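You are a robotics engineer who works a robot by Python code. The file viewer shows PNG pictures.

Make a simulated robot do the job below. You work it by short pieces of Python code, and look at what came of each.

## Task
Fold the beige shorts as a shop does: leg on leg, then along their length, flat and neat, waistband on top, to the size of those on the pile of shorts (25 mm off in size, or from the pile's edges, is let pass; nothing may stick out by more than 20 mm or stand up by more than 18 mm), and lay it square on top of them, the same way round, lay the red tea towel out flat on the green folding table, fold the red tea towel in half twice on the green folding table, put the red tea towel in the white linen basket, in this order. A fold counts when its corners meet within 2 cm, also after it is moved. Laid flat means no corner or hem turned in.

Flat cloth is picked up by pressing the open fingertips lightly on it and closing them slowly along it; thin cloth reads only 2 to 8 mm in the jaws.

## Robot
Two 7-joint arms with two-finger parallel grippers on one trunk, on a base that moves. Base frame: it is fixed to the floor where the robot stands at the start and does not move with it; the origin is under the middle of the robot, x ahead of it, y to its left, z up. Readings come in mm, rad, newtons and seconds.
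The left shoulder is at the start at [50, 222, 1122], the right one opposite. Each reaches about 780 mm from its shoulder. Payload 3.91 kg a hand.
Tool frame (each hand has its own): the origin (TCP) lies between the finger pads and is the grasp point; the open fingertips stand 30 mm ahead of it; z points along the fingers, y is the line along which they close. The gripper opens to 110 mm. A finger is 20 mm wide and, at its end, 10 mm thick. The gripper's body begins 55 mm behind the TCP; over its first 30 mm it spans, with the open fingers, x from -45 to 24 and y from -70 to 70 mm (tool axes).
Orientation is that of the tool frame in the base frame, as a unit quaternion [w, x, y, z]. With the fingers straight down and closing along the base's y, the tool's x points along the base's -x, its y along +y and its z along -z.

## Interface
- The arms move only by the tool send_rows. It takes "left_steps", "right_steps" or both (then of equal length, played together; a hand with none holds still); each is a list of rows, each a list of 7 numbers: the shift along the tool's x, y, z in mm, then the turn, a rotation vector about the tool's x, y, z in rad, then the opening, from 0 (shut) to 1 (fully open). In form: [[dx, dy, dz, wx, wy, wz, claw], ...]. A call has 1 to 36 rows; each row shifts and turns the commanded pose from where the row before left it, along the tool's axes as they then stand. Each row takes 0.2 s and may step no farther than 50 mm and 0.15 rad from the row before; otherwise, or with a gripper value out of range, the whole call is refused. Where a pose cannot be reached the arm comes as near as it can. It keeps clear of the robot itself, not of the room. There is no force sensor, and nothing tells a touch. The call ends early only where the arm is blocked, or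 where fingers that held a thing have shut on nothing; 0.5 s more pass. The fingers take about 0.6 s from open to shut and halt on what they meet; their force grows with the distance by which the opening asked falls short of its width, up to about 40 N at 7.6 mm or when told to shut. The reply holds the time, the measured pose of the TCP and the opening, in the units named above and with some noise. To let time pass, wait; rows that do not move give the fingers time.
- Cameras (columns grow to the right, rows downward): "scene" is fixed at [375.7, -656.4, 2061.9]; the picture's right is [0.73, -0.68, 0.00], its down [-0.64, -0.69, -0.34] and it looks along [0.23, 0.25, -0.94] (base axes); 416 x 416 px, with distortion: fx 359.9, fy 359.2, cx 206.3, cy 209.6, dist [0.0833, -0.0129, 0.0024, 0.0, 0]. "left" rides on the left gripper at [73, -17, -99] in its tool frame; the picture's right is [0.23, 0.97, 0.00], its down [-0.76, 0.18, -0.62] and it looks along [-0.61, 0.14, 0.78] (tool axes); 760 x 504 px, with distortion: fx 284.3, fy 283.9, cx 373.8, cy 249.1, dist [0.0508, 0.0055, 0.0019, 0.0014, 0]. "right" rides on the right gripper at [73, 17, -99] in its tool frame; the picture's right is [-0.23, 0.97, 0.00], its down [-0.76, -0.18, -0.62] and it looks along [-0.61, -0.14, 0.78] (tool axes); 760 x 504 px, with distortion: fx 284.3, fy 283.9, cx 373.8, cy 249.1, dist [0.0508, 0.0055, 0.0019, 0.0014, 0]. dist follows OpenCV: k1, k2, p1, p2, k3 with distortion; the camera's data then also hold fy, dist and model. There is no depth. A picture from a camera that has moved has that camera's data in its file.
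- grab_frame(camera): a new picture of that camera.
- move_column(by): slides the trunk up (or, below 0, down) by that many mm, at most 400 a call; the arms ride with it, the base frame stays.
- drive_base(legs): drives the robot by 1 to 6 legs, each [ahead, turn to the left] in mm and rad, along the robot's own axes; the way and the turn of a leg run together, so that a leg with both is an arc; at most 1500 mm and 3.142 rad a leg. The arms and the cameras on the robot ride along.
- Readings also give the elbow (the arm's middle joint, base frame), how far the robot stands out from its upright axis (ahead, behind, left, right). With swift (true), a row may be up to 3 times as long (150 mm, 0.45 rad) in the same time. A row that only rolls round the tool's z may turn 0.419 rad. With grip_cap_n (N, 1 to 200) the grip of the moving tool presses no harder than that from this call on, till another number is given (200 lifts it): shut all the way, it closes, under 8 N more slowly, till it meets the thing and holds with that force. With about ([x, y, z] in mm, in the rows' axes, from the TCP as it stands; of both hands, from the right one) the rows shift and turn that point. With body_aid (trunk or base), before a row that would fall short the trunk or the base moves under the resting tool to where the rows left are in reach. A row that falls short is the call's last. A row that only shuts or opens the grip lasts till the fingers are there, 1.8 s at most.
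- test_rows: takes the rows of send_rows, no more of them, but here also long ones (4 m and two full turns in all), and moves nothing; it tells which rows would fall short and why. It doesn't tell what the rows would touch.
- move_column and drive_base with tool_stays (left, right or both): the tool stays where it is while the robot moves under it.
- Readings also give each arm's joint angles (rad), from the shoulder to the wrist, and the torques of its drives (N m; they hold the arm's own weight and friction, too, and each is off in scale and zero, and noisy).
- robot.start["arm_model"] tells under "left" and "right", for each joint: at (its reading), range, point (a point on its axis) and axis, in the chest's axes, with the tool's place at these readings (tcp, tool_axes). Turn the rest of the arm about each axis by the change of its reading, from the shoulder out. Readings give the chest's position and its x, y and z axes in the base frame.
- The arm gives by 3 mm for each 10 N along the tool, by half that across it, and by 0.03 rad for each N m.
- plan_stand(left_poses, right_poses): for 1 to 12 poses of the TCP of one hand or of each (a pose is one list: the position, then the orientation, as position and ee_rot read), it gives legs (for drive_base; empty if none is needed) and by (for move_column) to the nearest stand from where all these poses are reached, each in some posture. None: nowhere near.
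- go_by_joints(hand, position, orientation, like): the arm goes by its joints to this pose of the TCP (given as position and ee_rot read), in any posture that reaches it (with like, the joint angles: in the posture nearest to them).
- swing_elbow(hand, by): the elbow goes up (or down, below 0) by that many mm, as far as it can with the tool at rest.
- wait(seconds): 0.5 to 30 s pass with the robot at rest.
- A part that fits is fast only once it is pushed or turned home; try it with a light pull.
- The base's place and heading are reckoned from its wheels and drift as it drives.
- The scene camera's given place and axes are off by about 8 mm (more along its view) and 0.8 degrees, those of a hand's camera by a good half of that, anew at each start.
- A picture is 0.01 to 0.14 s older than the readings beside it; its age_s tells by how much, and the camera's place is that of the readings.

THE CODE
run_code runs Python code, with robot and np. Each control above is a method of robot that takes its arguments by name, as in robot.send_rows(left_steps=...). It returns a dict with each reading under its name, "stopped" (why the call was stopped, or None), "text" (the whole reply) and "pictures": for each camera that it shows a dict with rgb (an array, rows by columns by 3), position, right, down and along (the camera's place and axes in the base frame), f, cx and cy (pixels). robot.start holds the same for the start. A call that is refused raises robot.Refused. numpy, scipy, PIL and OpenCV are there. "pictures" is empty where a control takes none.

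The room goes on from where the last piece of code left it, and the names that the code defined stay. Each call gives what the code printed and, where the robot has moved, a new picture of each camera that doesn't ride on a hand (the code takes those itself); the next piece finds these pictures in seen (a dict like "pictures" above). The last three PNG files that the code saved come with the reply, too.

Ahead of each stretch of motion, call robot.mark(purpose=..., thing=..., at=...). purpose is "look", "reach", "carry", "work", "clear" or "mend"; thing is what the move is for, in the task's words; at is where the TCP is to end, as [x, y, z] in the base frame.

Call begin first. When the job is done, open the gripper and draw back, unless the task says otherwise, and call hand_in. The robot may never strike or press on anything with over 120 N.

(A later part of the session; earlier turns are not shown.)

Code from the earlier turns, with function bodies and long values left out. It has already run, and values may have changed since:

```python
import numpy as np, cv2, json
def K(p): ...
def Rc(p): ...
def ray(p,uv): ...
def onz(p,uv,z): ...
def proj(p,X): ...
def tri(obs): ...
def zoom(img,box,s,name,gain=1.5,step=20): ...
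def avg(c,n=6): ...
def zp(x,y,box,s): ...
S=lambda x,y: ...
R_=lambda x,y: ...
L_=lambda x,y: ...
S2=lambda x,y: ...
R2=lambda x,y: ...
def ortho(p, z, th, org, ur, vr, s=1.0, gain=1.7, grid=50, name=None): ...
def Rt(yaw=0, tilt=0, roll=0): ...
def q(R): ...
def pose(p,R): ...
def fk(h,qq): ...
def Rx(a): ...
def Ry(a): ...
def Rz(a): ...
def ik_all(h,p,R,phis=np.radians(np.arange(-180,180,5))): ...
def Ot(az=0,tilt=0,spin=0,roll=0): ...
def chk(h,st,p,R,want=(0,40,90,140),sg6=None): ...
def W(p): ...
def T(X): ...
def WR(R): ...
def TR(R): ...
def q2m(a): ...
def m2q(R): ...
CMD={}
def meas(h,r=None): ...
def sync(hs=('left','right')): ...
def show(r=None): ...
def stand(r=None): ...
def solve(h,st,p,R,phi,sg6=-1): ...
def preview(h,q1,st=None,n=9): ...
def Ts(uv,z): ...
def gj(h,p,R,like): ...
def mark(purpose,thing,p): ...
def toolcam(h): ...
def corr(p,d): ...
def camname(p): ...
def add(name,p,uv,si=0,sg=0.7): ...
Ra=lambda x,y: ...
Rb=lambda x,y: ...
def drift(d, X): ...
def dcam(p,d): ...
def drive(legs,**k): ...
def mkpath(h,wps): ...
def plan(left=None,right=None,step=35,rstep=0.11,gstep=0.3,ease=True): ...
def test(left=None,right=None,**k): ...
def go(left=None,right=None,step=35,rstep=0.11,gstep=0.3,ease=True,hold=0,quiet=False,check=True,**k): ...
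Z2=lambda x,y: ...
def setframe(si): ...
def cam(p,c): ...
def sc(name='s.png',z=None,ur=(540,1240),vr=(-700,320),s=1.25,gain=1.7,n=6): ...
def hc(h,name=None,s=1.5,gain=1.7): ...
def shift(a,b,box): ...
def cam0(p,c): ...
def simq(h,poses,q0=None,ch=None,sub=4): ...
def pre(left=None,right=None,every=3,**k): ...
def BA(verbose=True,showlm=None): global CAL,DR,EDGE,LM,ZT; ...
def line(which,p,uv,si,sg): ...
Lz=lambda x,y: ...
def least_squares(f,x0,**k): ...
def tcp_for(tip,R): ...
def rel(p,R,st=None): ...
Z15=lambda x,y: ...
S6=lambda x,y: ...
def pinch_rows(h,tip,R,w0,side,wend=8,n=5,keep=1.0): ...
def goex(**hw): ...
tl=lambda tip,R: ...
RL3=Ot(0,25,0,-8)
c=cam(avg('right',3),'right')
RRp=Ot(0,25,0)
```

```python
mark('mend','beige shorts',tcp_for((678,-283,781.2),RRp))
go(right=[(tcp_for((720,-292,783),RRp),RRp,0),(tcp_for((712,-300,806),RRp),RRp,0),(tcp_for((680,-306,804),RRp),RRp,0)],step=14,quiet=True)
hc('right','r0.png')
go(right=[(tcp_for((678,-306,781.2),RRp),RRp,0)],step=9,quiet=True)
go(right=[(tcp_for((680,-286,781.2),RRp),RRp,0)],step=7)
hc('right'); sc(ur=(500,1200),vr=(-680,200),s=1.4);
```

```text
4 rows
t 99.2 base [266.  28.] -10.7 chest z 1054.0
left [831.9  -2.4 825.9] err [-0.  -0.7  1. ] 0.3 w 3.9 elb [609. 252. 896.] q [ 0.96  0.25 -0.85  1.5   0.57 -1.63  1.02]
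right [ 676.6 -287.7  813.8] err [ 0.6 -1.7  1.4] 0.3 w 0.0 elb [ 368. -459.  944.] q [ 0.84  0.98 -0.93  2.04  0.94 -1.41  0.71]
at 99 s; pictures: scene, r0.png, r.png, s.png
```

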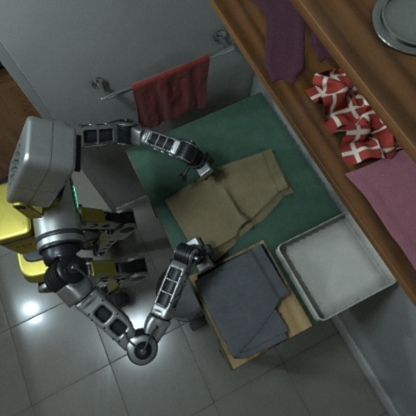

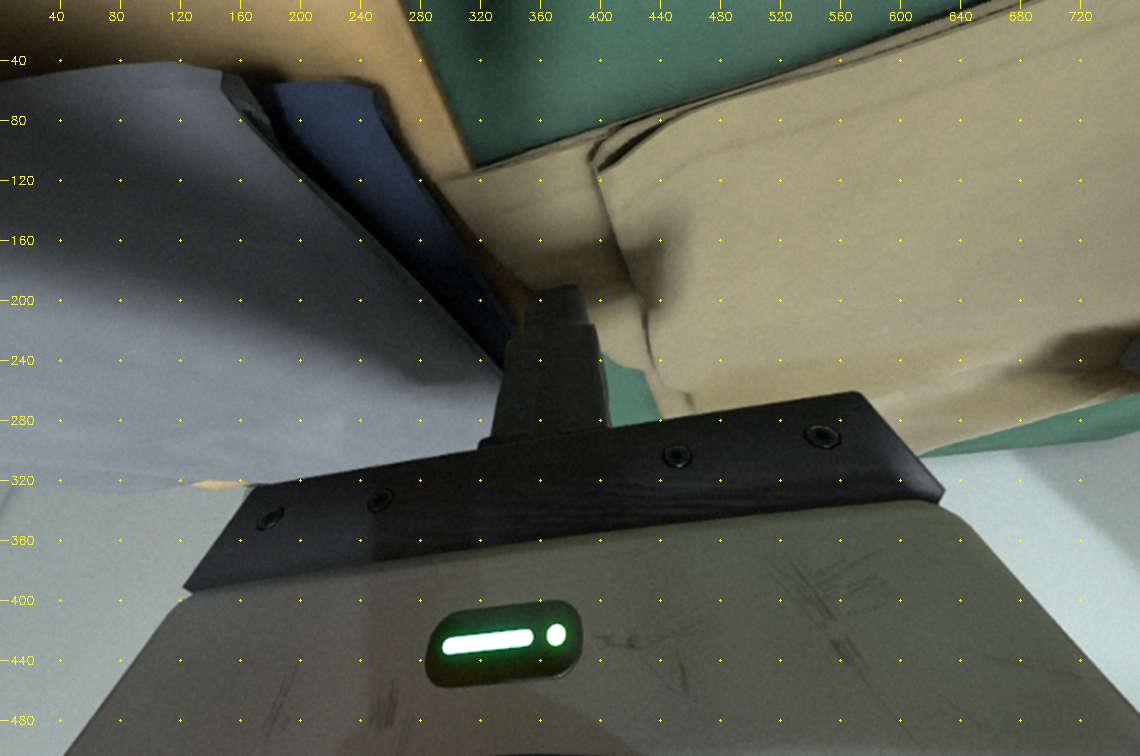

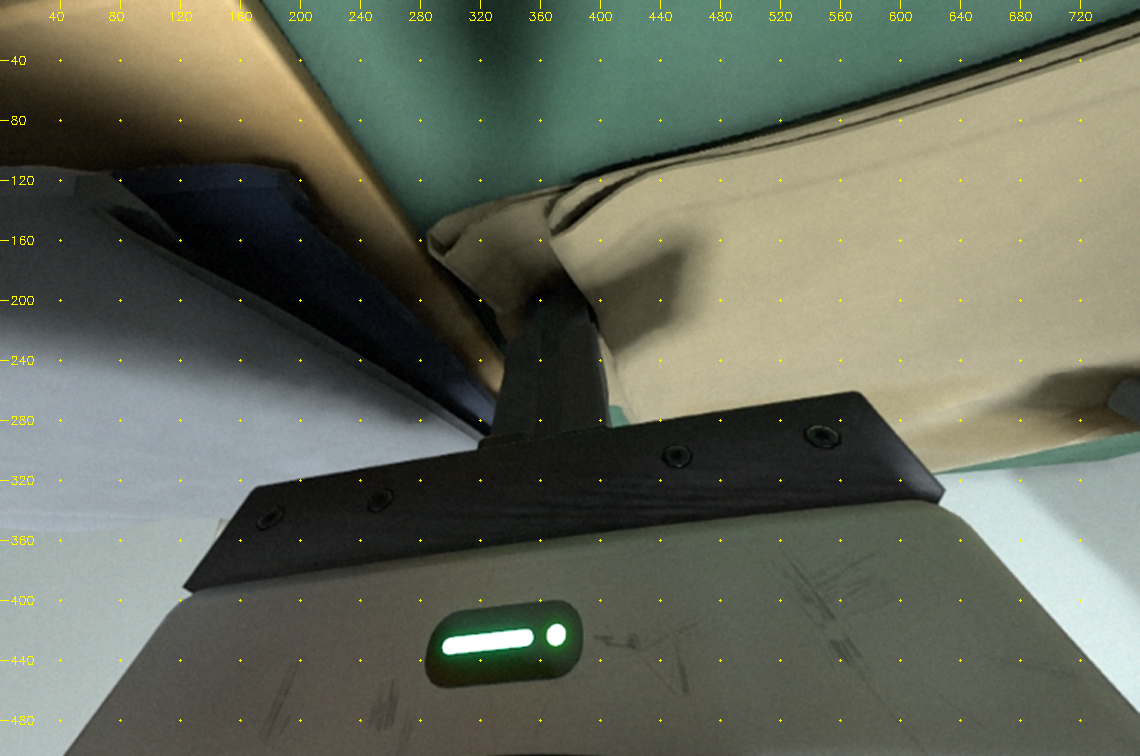

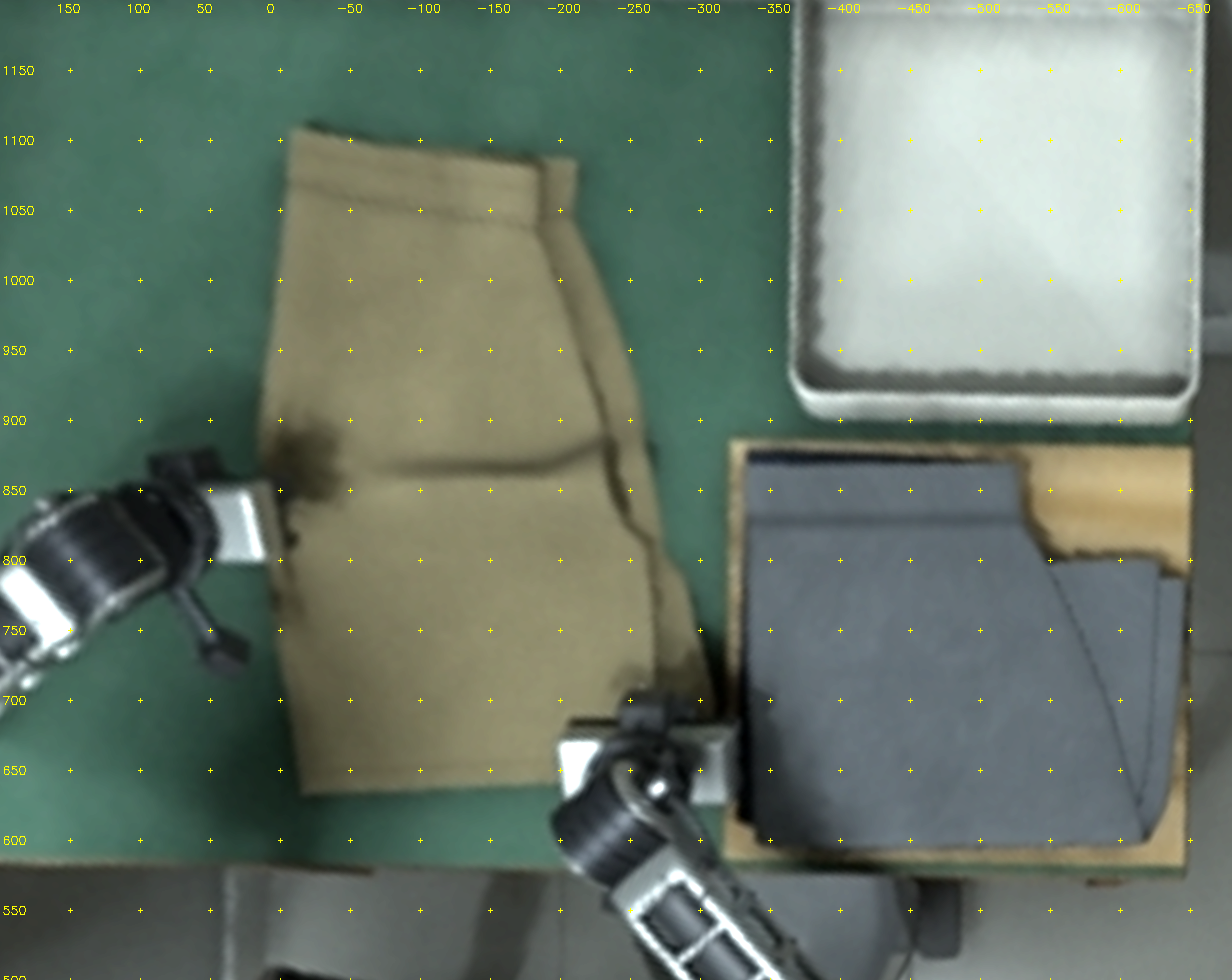

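```python
mark('work','beige shorts',tcp_for((596,-270,781.2),RRp))
drive([[-85,0.0]])
hc('right'); sc(ur=(480,1180),vr=(-680,200),s=1.4);
```

```text
t 100.6 base [184.  46.] -10.7 chest z 1054.0
left [748.1  13.  825.8] err [0. 0. 0.] 0.0 w 3.9 elb [525. 267. 896.] q [ 0.96  0.25 -0.86  1.5   0.57 -1.63  1.02]
right [ 591.2 -271.1  813. ] err [0. 0. 0.] 0.0 w 0.0 elb [ 284. -444.  944.] q [ 0.84  0.99 -0.93  2.04  0.94 -1.41  0.72]
at 101 s; pictures: scene, r.png, s.png
```

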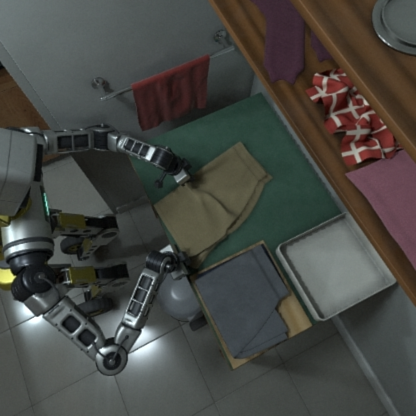

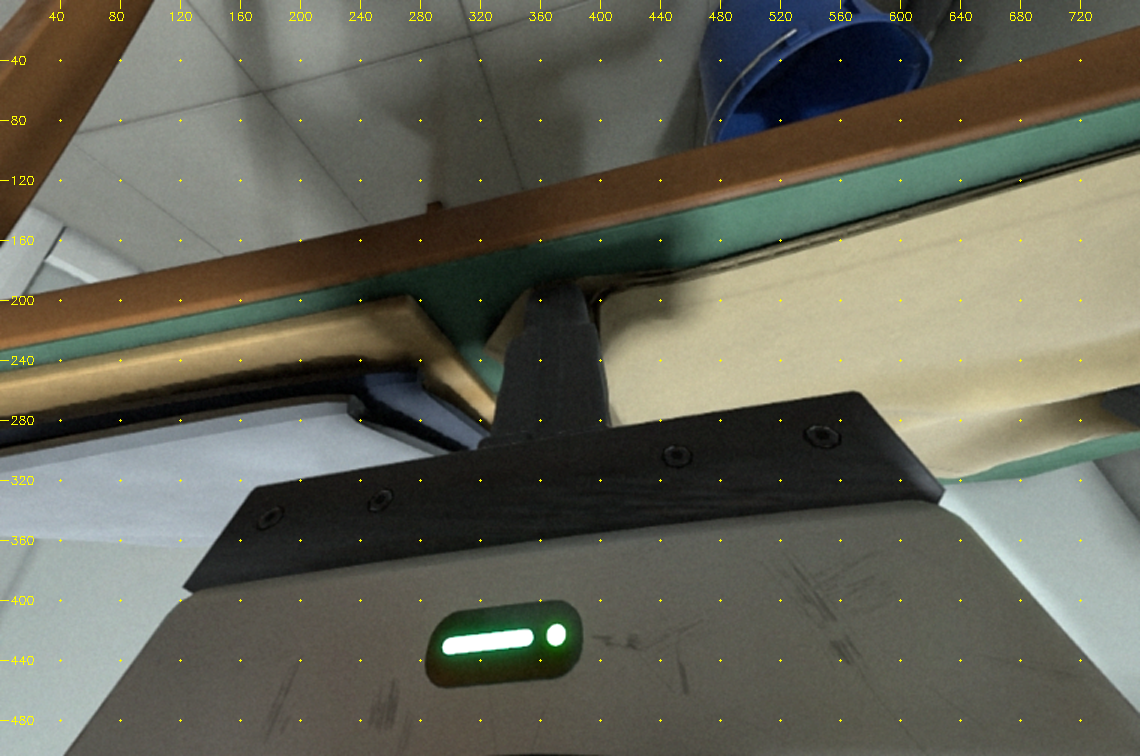

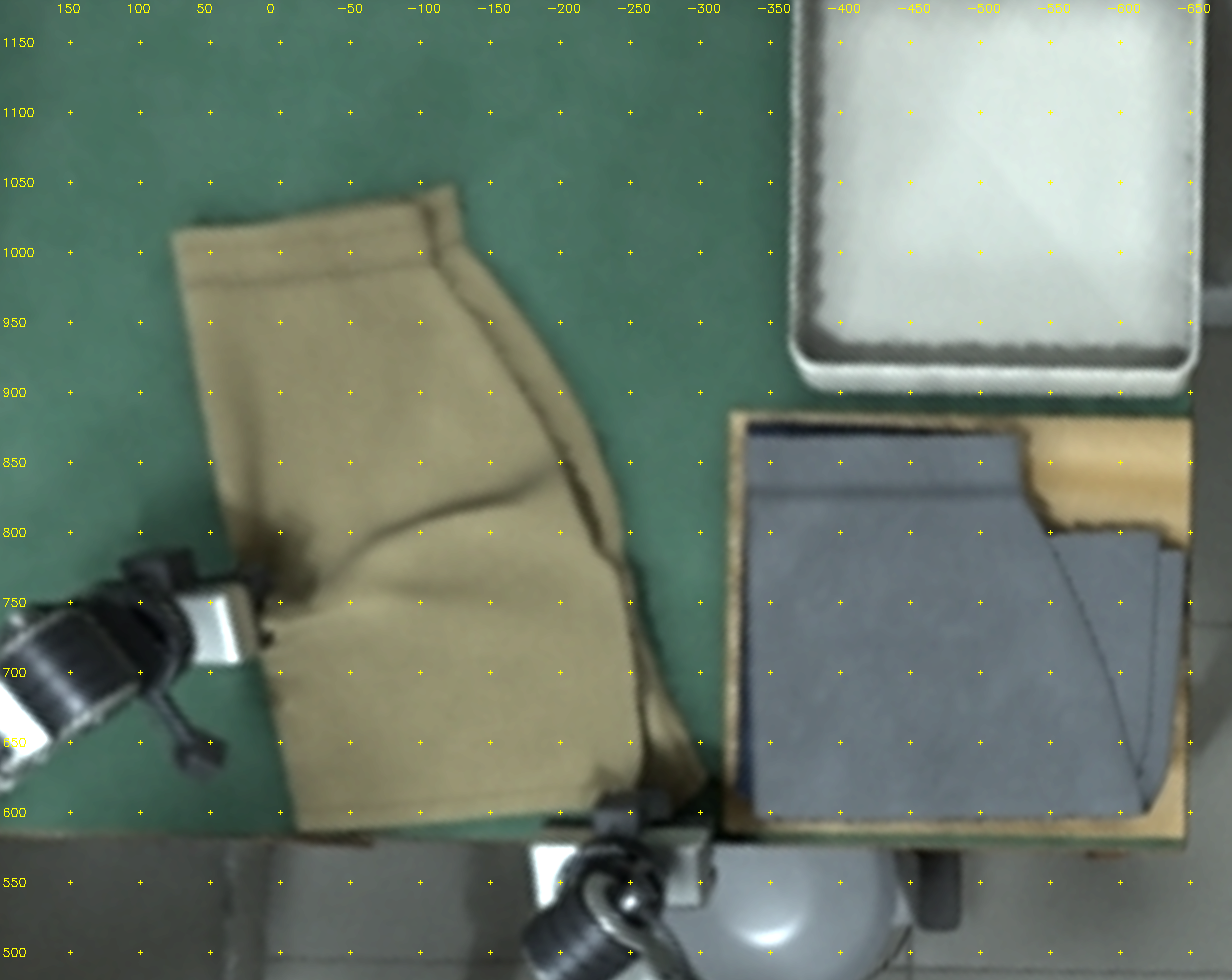

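```python
RH=Ot(20,68,90)
wr=[((586,-272,845),Ot(0,28,0),0.1),((545,-225,860),Ot(12,48,45),0.3),((535,-160,835),RH,0.45)]
pre(right=wr)
```

```text
r 0 tcp [ 588. -272.  836.] wr [ 503. -272. 1006.] elb [ 281. -448.  952.] [ 0.86  1.01 -0.9   2.09  0.97 -1.43  0.73] 0
r 3 tcp [ 574. -267.  853.] wr [ 467. -269. 1011.] elb [ 256. -461.  967.] [ 0.84  1.12 -0.91  2.23  0.9  -1.32  0.56] 0
r 6 tcp [ 558. -251.  858.] wr [ 435. -261. 1002.] elb [ 235. -468.  977.] [ 0.8   1.2  -0.94  2.35  0.8  -1.18  0.37] 0
r 9 tcp [ 547. -230.  860.] wr [ 411. -255.  991.] elb [ 220. -471.  984.] [ 0.76  1.26 -0.99  2.43  0.67 -1.04  0.17] 0
r 12 tcp [ 541. -210.  858.] wr [ 405. -251.  969.] elb [ 223. -474.  996.] [ 0.92  1.28 -1.26  2.43  0.47 -0.86  0.03] 12
r 15 tcp [ 536. -188.  850.] wr [ 391. -241.  934.] elb [ 254. -474. 1037.] [ 1.5   1.23 -2.06  2.43 -0.07 -0.75  0.28] 16
r 18 tcp [ 535. -164.  837.] wr [ 375. -225.  905.] elb [ 307. -457. 1063.] [ 1.72  1.02 -2.48  2.43 -0.51 -0.9   0.44] 7
r 19 tcp [ 535. -160.  835.] wr [ 373. -223.  902.] elb [ 312. -455. 1062.] [ 1.71  1.01 -2.49  2.43 -0.54 -0.92  0.42] 4
20 rows: every row is in reach
at 101 s; pictures: scene
```

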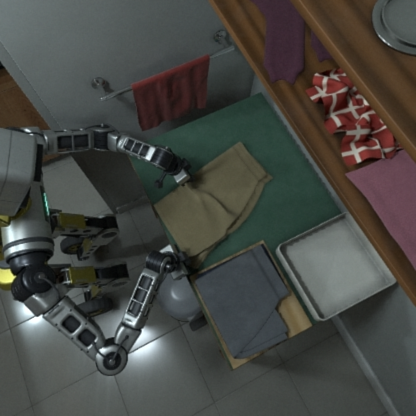

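```python
mark('work','beige shorts',(704,21,826))
go(right=[((612,-235,880),Ot(8,30,15),0.3)],step=25,quiet=True)
drive([[-45,0.0]])
hc('right'); hc('left'); sc(ur=(480,1180),vr=(-680,200),s=1.4);
```

```text
t 103.3 base [138.  50.] -10.5 chest z 1054.0
left [705.1  20.5 826. ] err [0. 0. 0.] 0.0 w 3.9 elb [482. 275. 896.] q [ 0.96  0.25 -0.86  1.51  0.57 -1.63  1.03]
right [ 568.5 -227.8  879.8] err [0. 0. 0.] 0.0 w 33.0 elb [ 271. -429.  960.] q [ 1.    0.92 -0.92  2.07  1.03 -1.46  0.38]
at 103 s; pictures: scene, r.png, l.png, s.png
```

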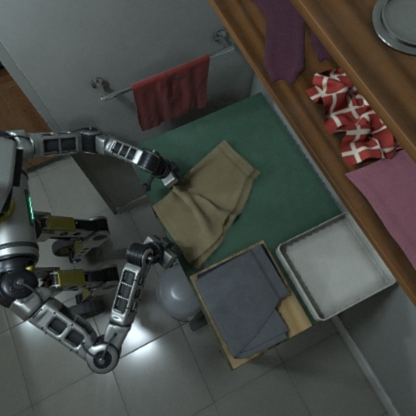

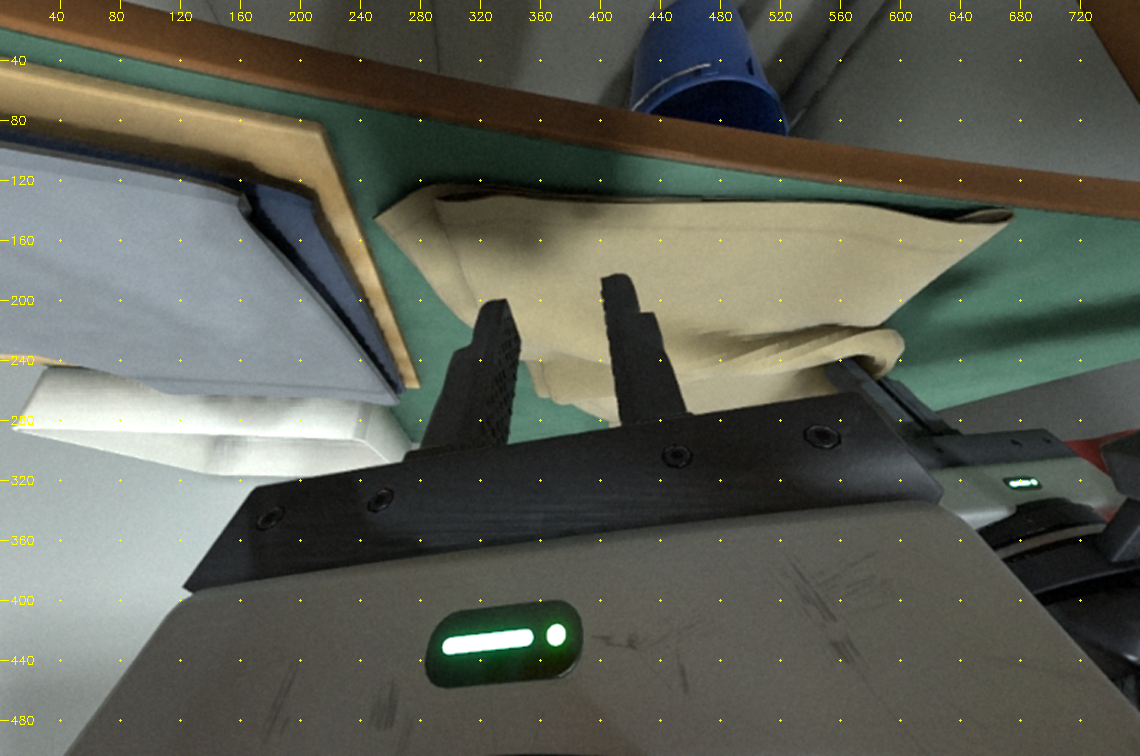

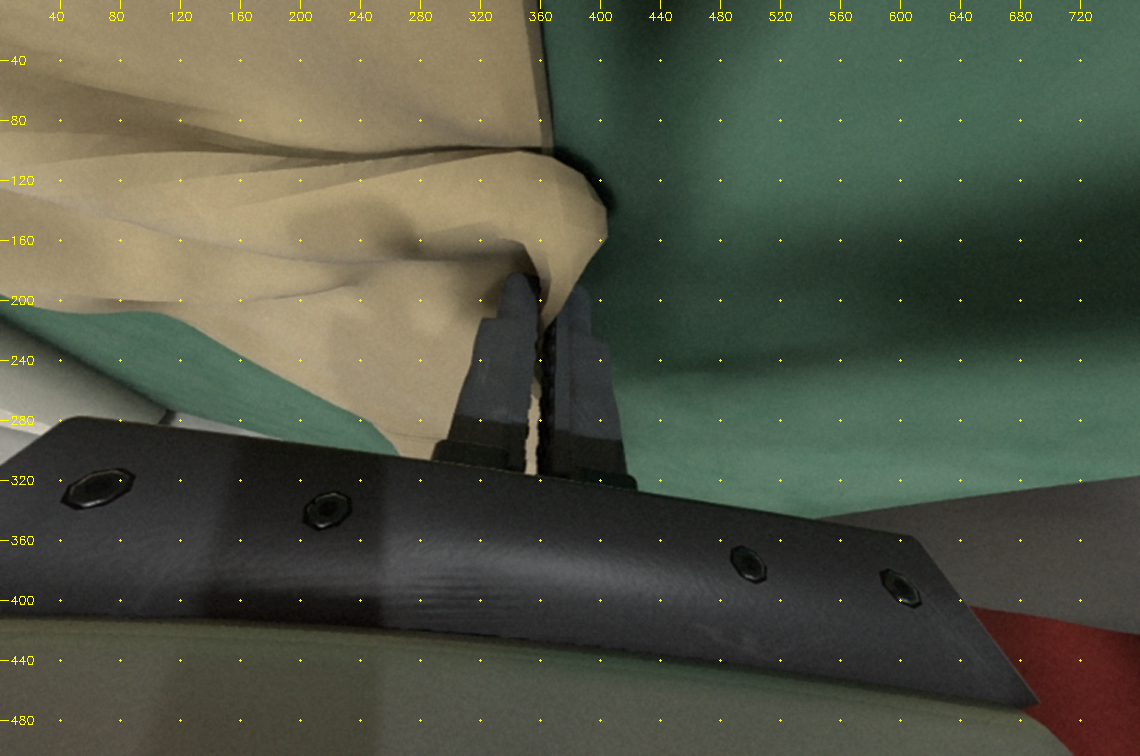

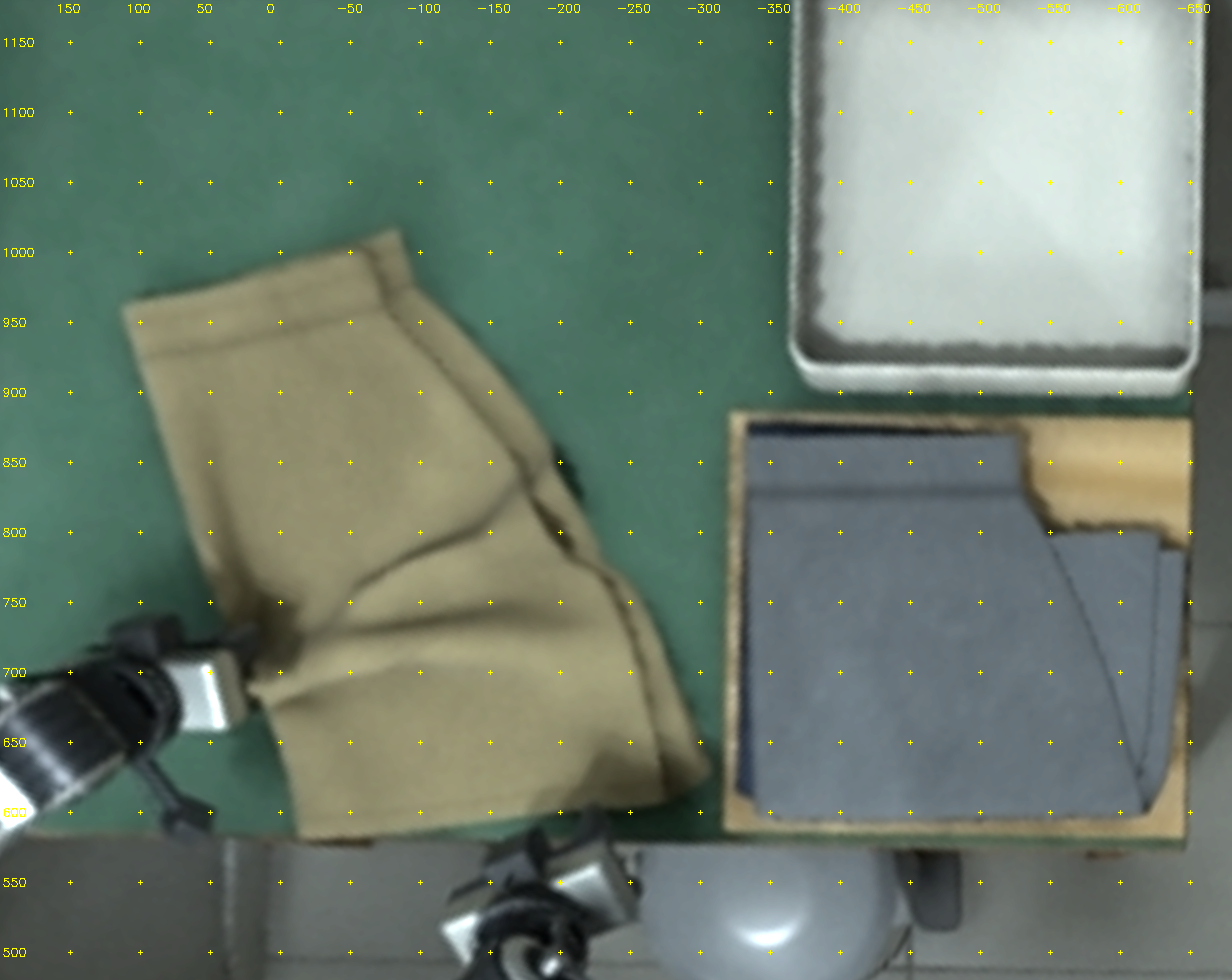

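```python
c=cam(avg('right',3),'right'); ortho(c,783,0,(0,0),(550,800),(-380,40),3,1.6,25,'o.png');
wr=[((620,-270,870),Ot(20,15,45),0.4),((640,-287,840),Ot(90,8,0),0.5)]
pre(right=wr)
```

```text
r 0 tcp [ 573. -232.  880.] wr [ 482. -247. 1046.] elb [ 274. -429.  962.] [ 1.02  0.91 -0.92  2.03  1.06 -1.46  0.3 ] 0
r 3 tcp [ 597. -251.  877.] wr [ 525. -271. 1052.] elb [ 293. -422.  971.] [ 1.1   0.86 -0.96  1.83  1.19 -1.49 -0.13] 0
r 6 tcp [ 616. -266.  872.] wr [ 564. -285. 1054.] elb [ 315. -410.  980.] [ 1.18  0.79 -1.01  1.63  1.25 -1.56 -0.53] 0
r 9 tcp [ 631. -279.  859.] wr [ 606. -303. 1046.] elb [ 338. -394.  986.] [ 1.24  0.7  -1.06  1.39  1.33 -1.63 -0.94] 0
r 12 tcp [ 640. -287.  840.] wr [ 640. -313. 1028.] elb [ 360. -373.  988.] [ 1.27  0.61 -1.1   1.16  1.36 -1.69 -1.28] 0
13 rows: every row is in reach
at 103 s; pictures: scene, o.png
```

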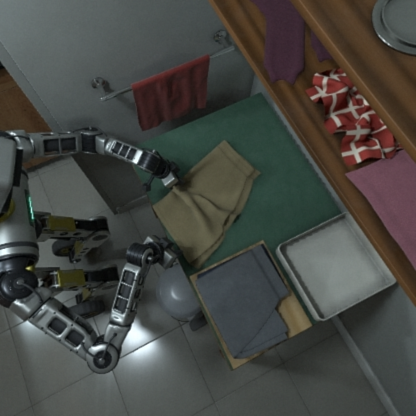

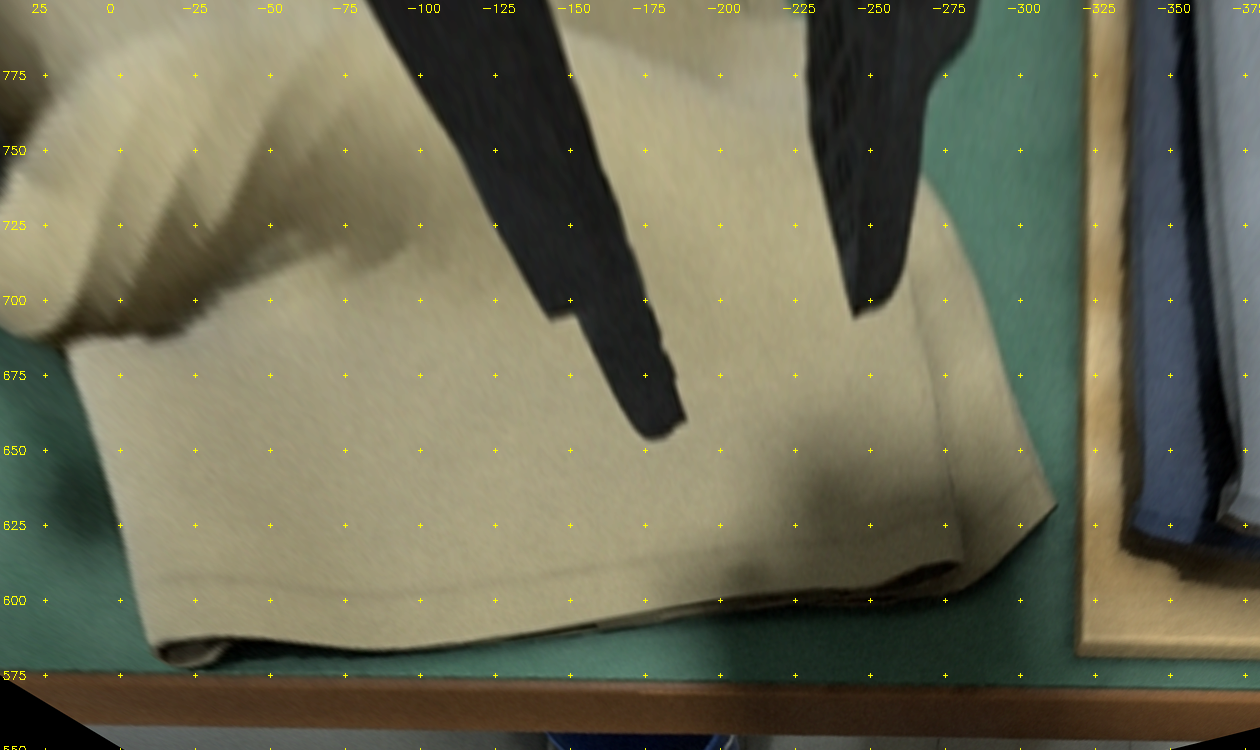

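```python
RP=Ot(98,6,0); tipR=np.array([641,-287.5,781.2])
mark('mend','beige shorts',tcp_for(tipR,RP))
go(right=[((620,-270,870),Ot(20,15,45),0.4),(tcp_for(tipR+[0,0,22],RP),RP,52/110)],step=30,rstep=0.14,quiet=True)
go(right=[(tcp_for(tipR,RP),RP,52/110)],step=10)
hc('right','r0.png')
w=pinch_rows('right',tipR,RP,52,1,keep=0); goex(right=w+[w[-1]]*2)
go(right=[(tcp_for(tipR+[-8,0,18],RP),RP,0)],step=10)
hc('right'); sc(ur=(480,1180),vr=(-680,200),s=1.4);
```

```text
4 rows
t 107.1 base [138.  50.] -10.5 chest z 1054.1
left [704.5  20.4 826.6] err [-0.6 -0.1  0.6] 0.0 w 3.9 elb [482. 275. 896.] q [ 0.96  0.25 -0.85  1.51  0.57 -1.63  1.03]
right [ 639.5 -281.5  813.6] err [-0.6 -0.2  1.6] 0.2 w 50.9 elb [ 362. -367.  978.] q [ 1.24  0.58 -1.13  1.14  1.31 -1.67 -1.41]
t 109.7 base [138.  50.] -10.5 chest z 1054.0
left [704.5  20.5 826.6] err [-0.6  0.   0.6] 0.0 w 3.9 elb [482. 275. 896.] q [ 0.96  0.25 -0.85  1.51  0.57 -1.63  1.03]
right [ 639.9 -281.   814.2] err [-0.2  0.2  2.2] 0.5 w 4.4 elb [ 361. -367.  977.] q [ 1.24  0.58 -1.12  1.15  1.31 -1.66 -1.41]
3 rows
t 110.9 base [138.  50.] -10.5 chest z 1054.0
left [704.7  20.4 826.5] err [-0.4 -0.1  0.5] 0.0 w 3.9 elb [482. 275. 896.] q [ 0.96  0.25 -0.85  1.51  0.57 -1.63  1.03]
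right [ 631.9 -281.7  830.3] err [-0.2 -0.5  0.3] 0.4 w 3.9 elb [ 358. -373.  982.] q [ 1.25  0.61 -1.1   1.2   1.33 -1.7  -1.38]
at 111 s; pictures: scene, r0.png, r.png, s.png
```

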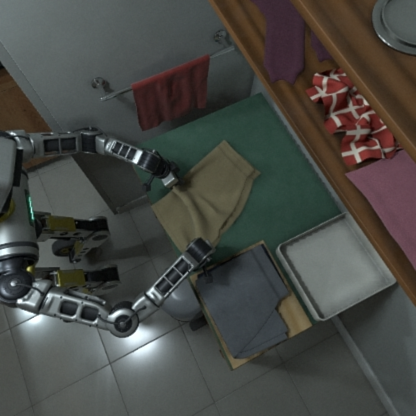

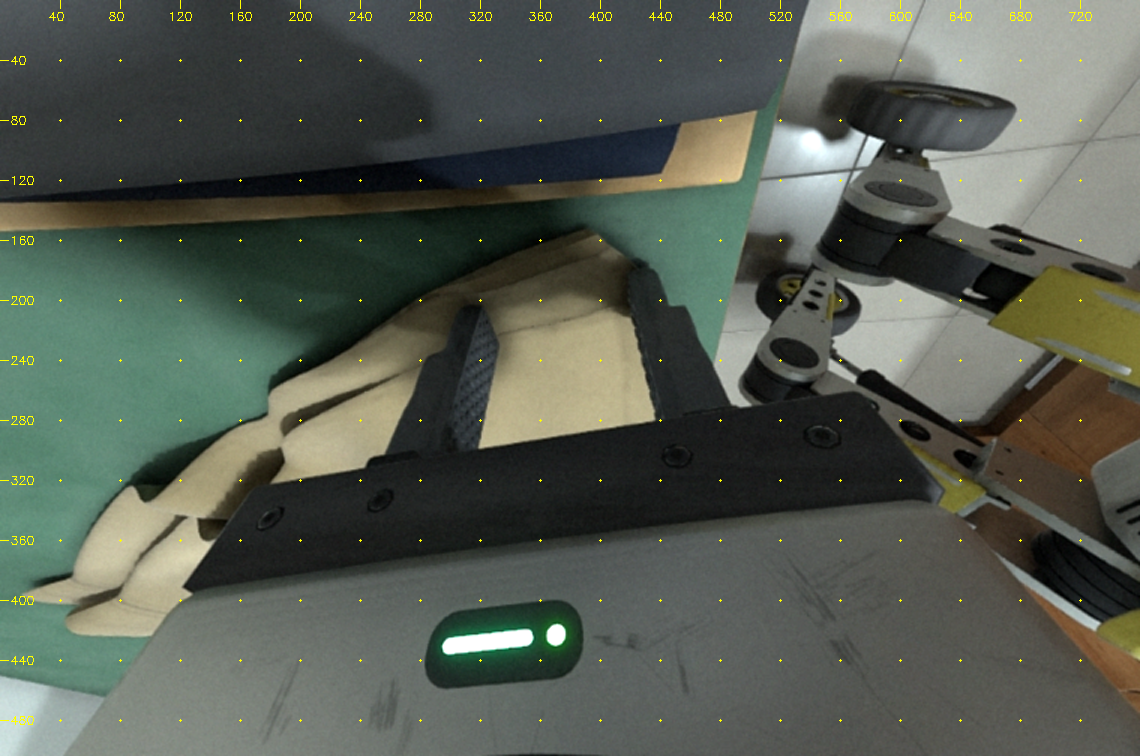

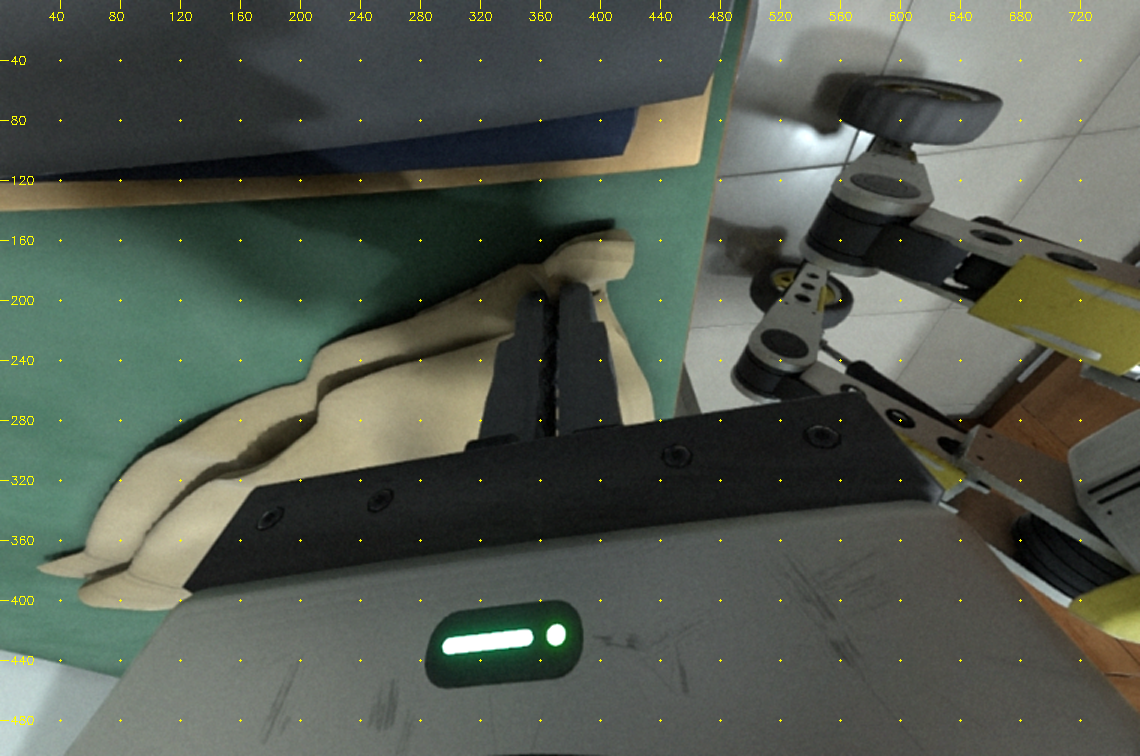

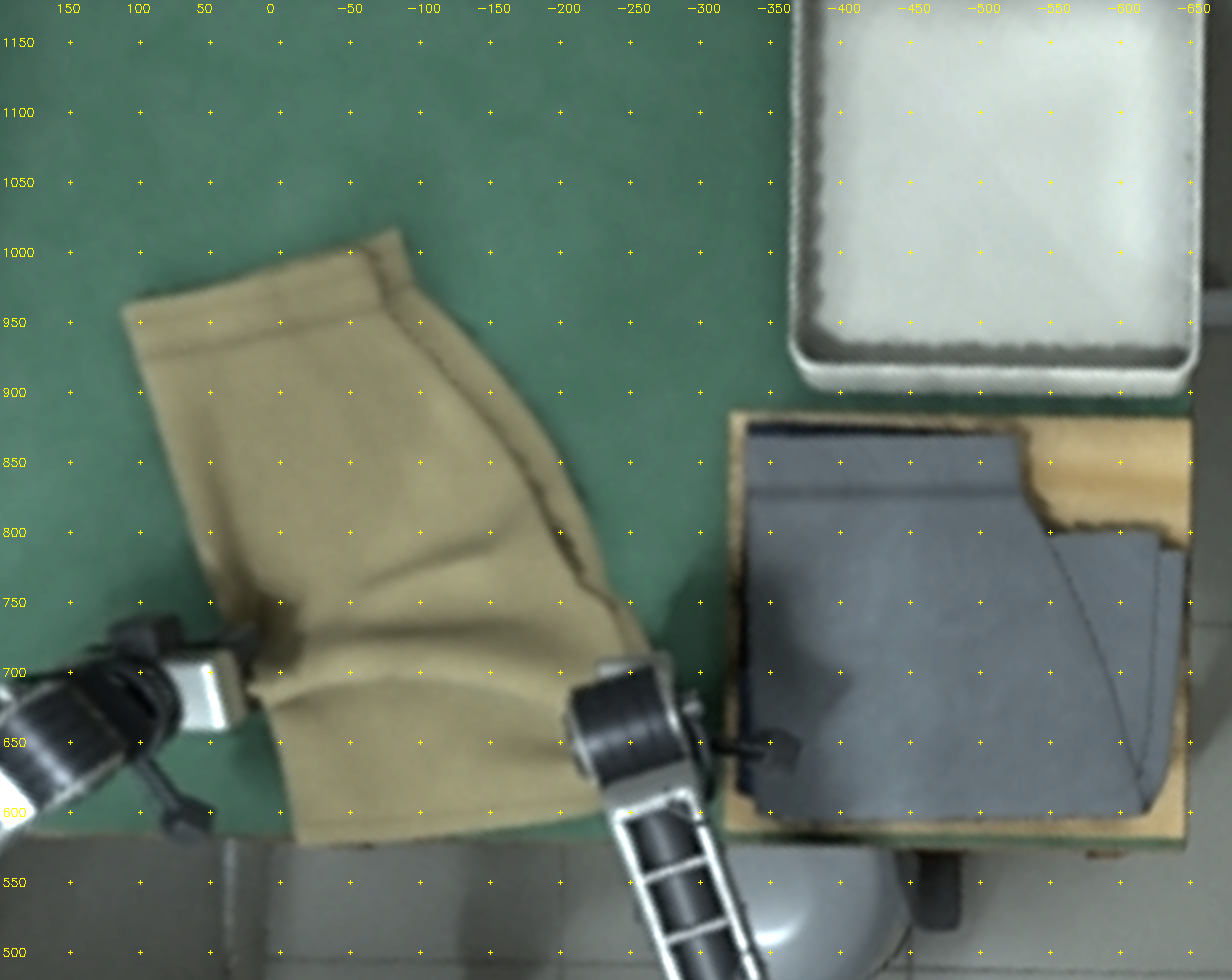

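```python
mark('work','beige shorts',tcp_for((530,-290,795),RP))
go(right=[(tcp_for((530,-290,797),RP),RP,0)],step=14)
hc('right'); hc('left'); sc(ur=(440,1140),vr=(-680,200),s=1.4);
```

```text
9 rows
t 113.5 base [138.  50.] -10.5 chest z 1053.3
left [703.2  18.3 826.4] err [-1.9 -2.2  0.4] 0.6 w 3.9 elb [483. 274. 895.] q [ 0.96  0.25 -0.85  1.51  0.58 -1.63  1.02]
right [ 530.3 -281.3  828.9] err [1.2 2.5 1.1] 0.6 w 3.9 elb [ 278. -432.  977.] q [ 1.11  0.93 -1.07  1.75  1.42 -1.68 -1.16]
at 114 s; pictures: scene, r.png, l.png, s.png
```

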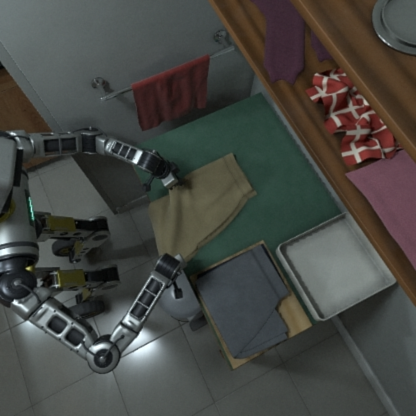

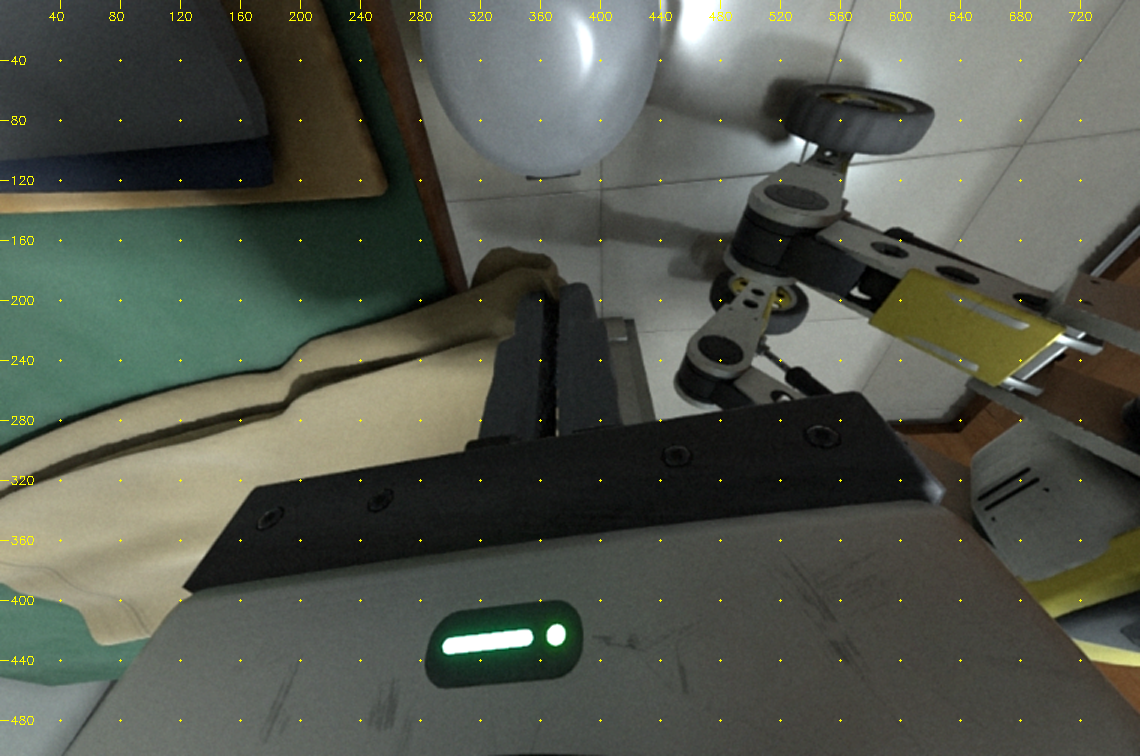

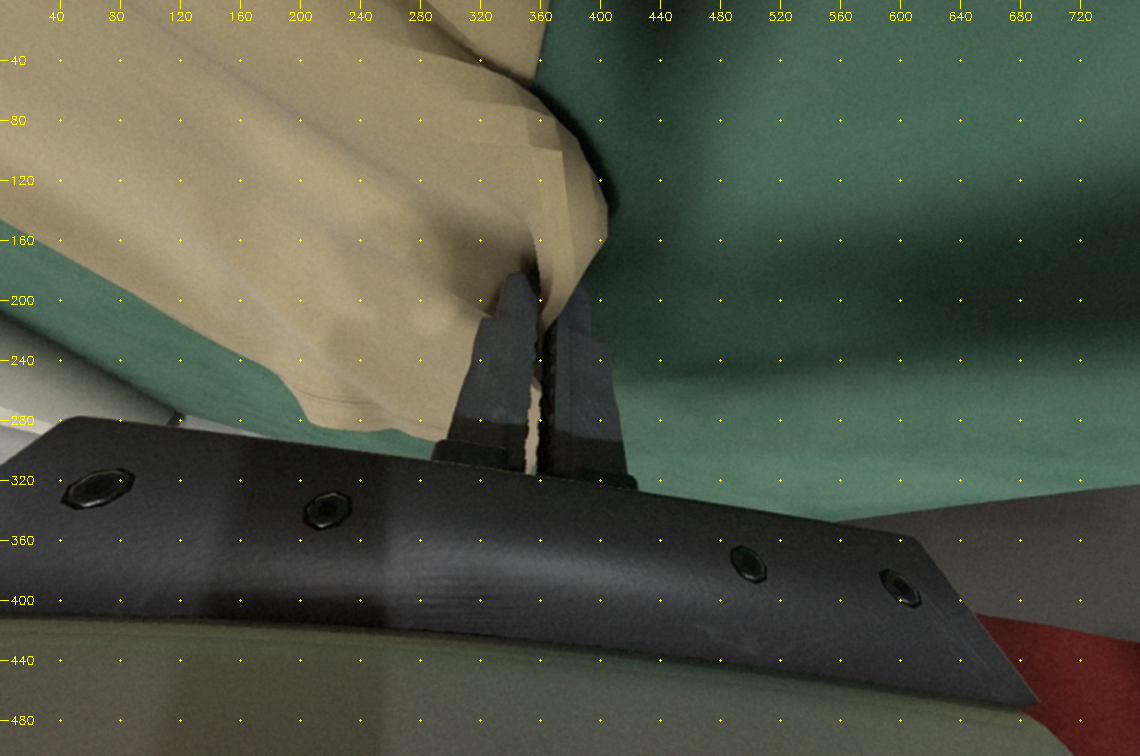

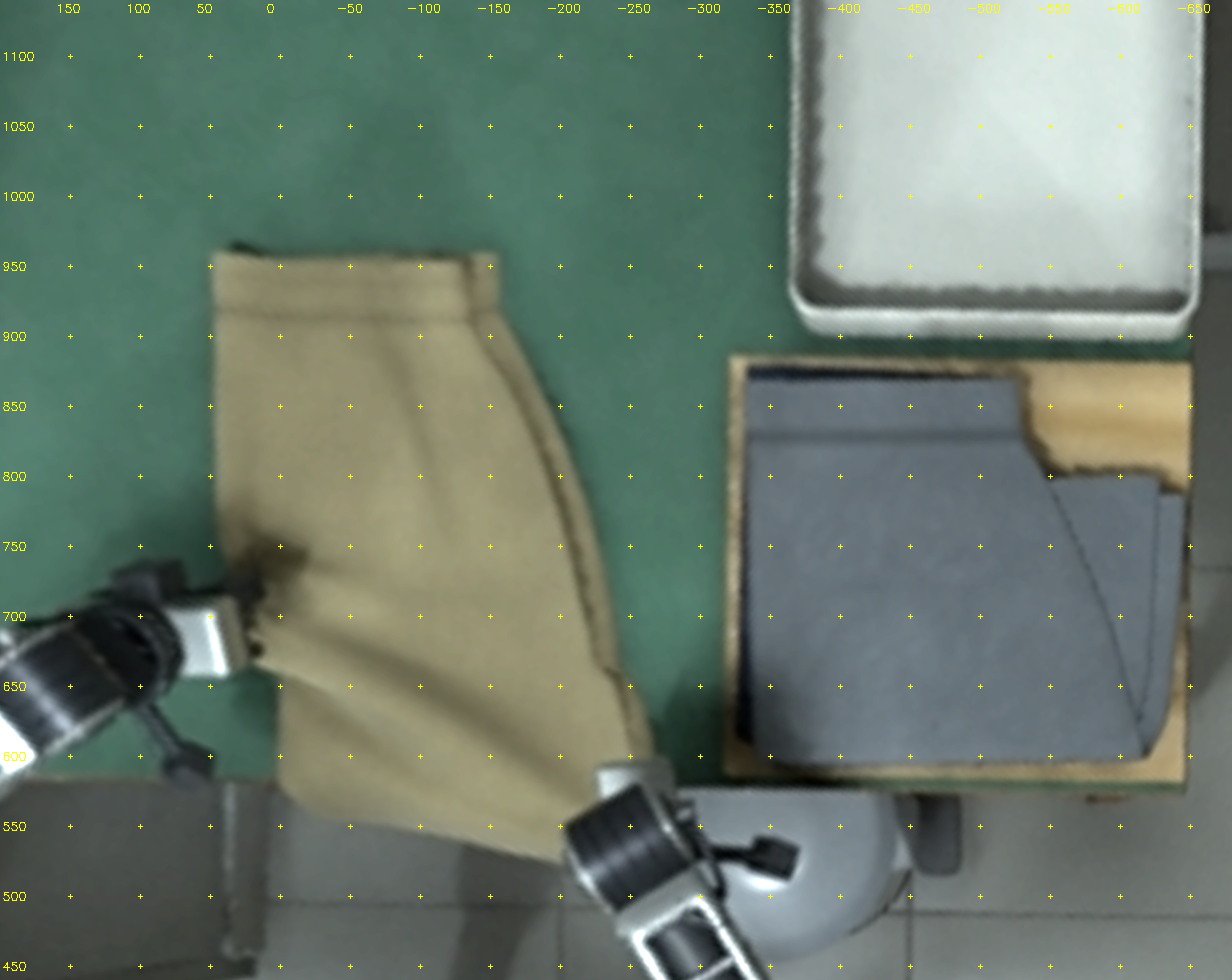

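```python
mark('work','beige shorts',(552,48,850))
pl=T(CMD['left'][0]); pr=T(CMD['right'][0])
go(left=[(pl+[-4,-5,22],None,0)],right=[(pr+[2,3,0],None,0)],step=12,quiet=True)
drive([[-145,0.0]])
hc('right'); hc('left'); sc(ur=(340,1040),vr=(-680,200),s=1.4);
```

```text
STOPPED stopped in leg 1: the robot was blocked (the scanner: something stands in an arm's way); the commanded pose is now the measured one
t 120.6 base [44. 69.] -10.7 chest z 1053.3
left [607.   29.1 845.9] err [0. 0. 0.] 0.0 w 3.9 elb [394. 285. 902.] q [ 0.99  0.23 -0.84  1.52  0.59 -1.68  1.03]
right [ 438.  -261.7  828. ] err [0. 0. 0.] 0.0 w 3.9 elb [ 186. -415.  976.] q [ 1.11  0.93 -1.07  1.75  1.42 -1.68 -1.15]
at 123 s; pictures: scene, r.png, l.png, s.png
```

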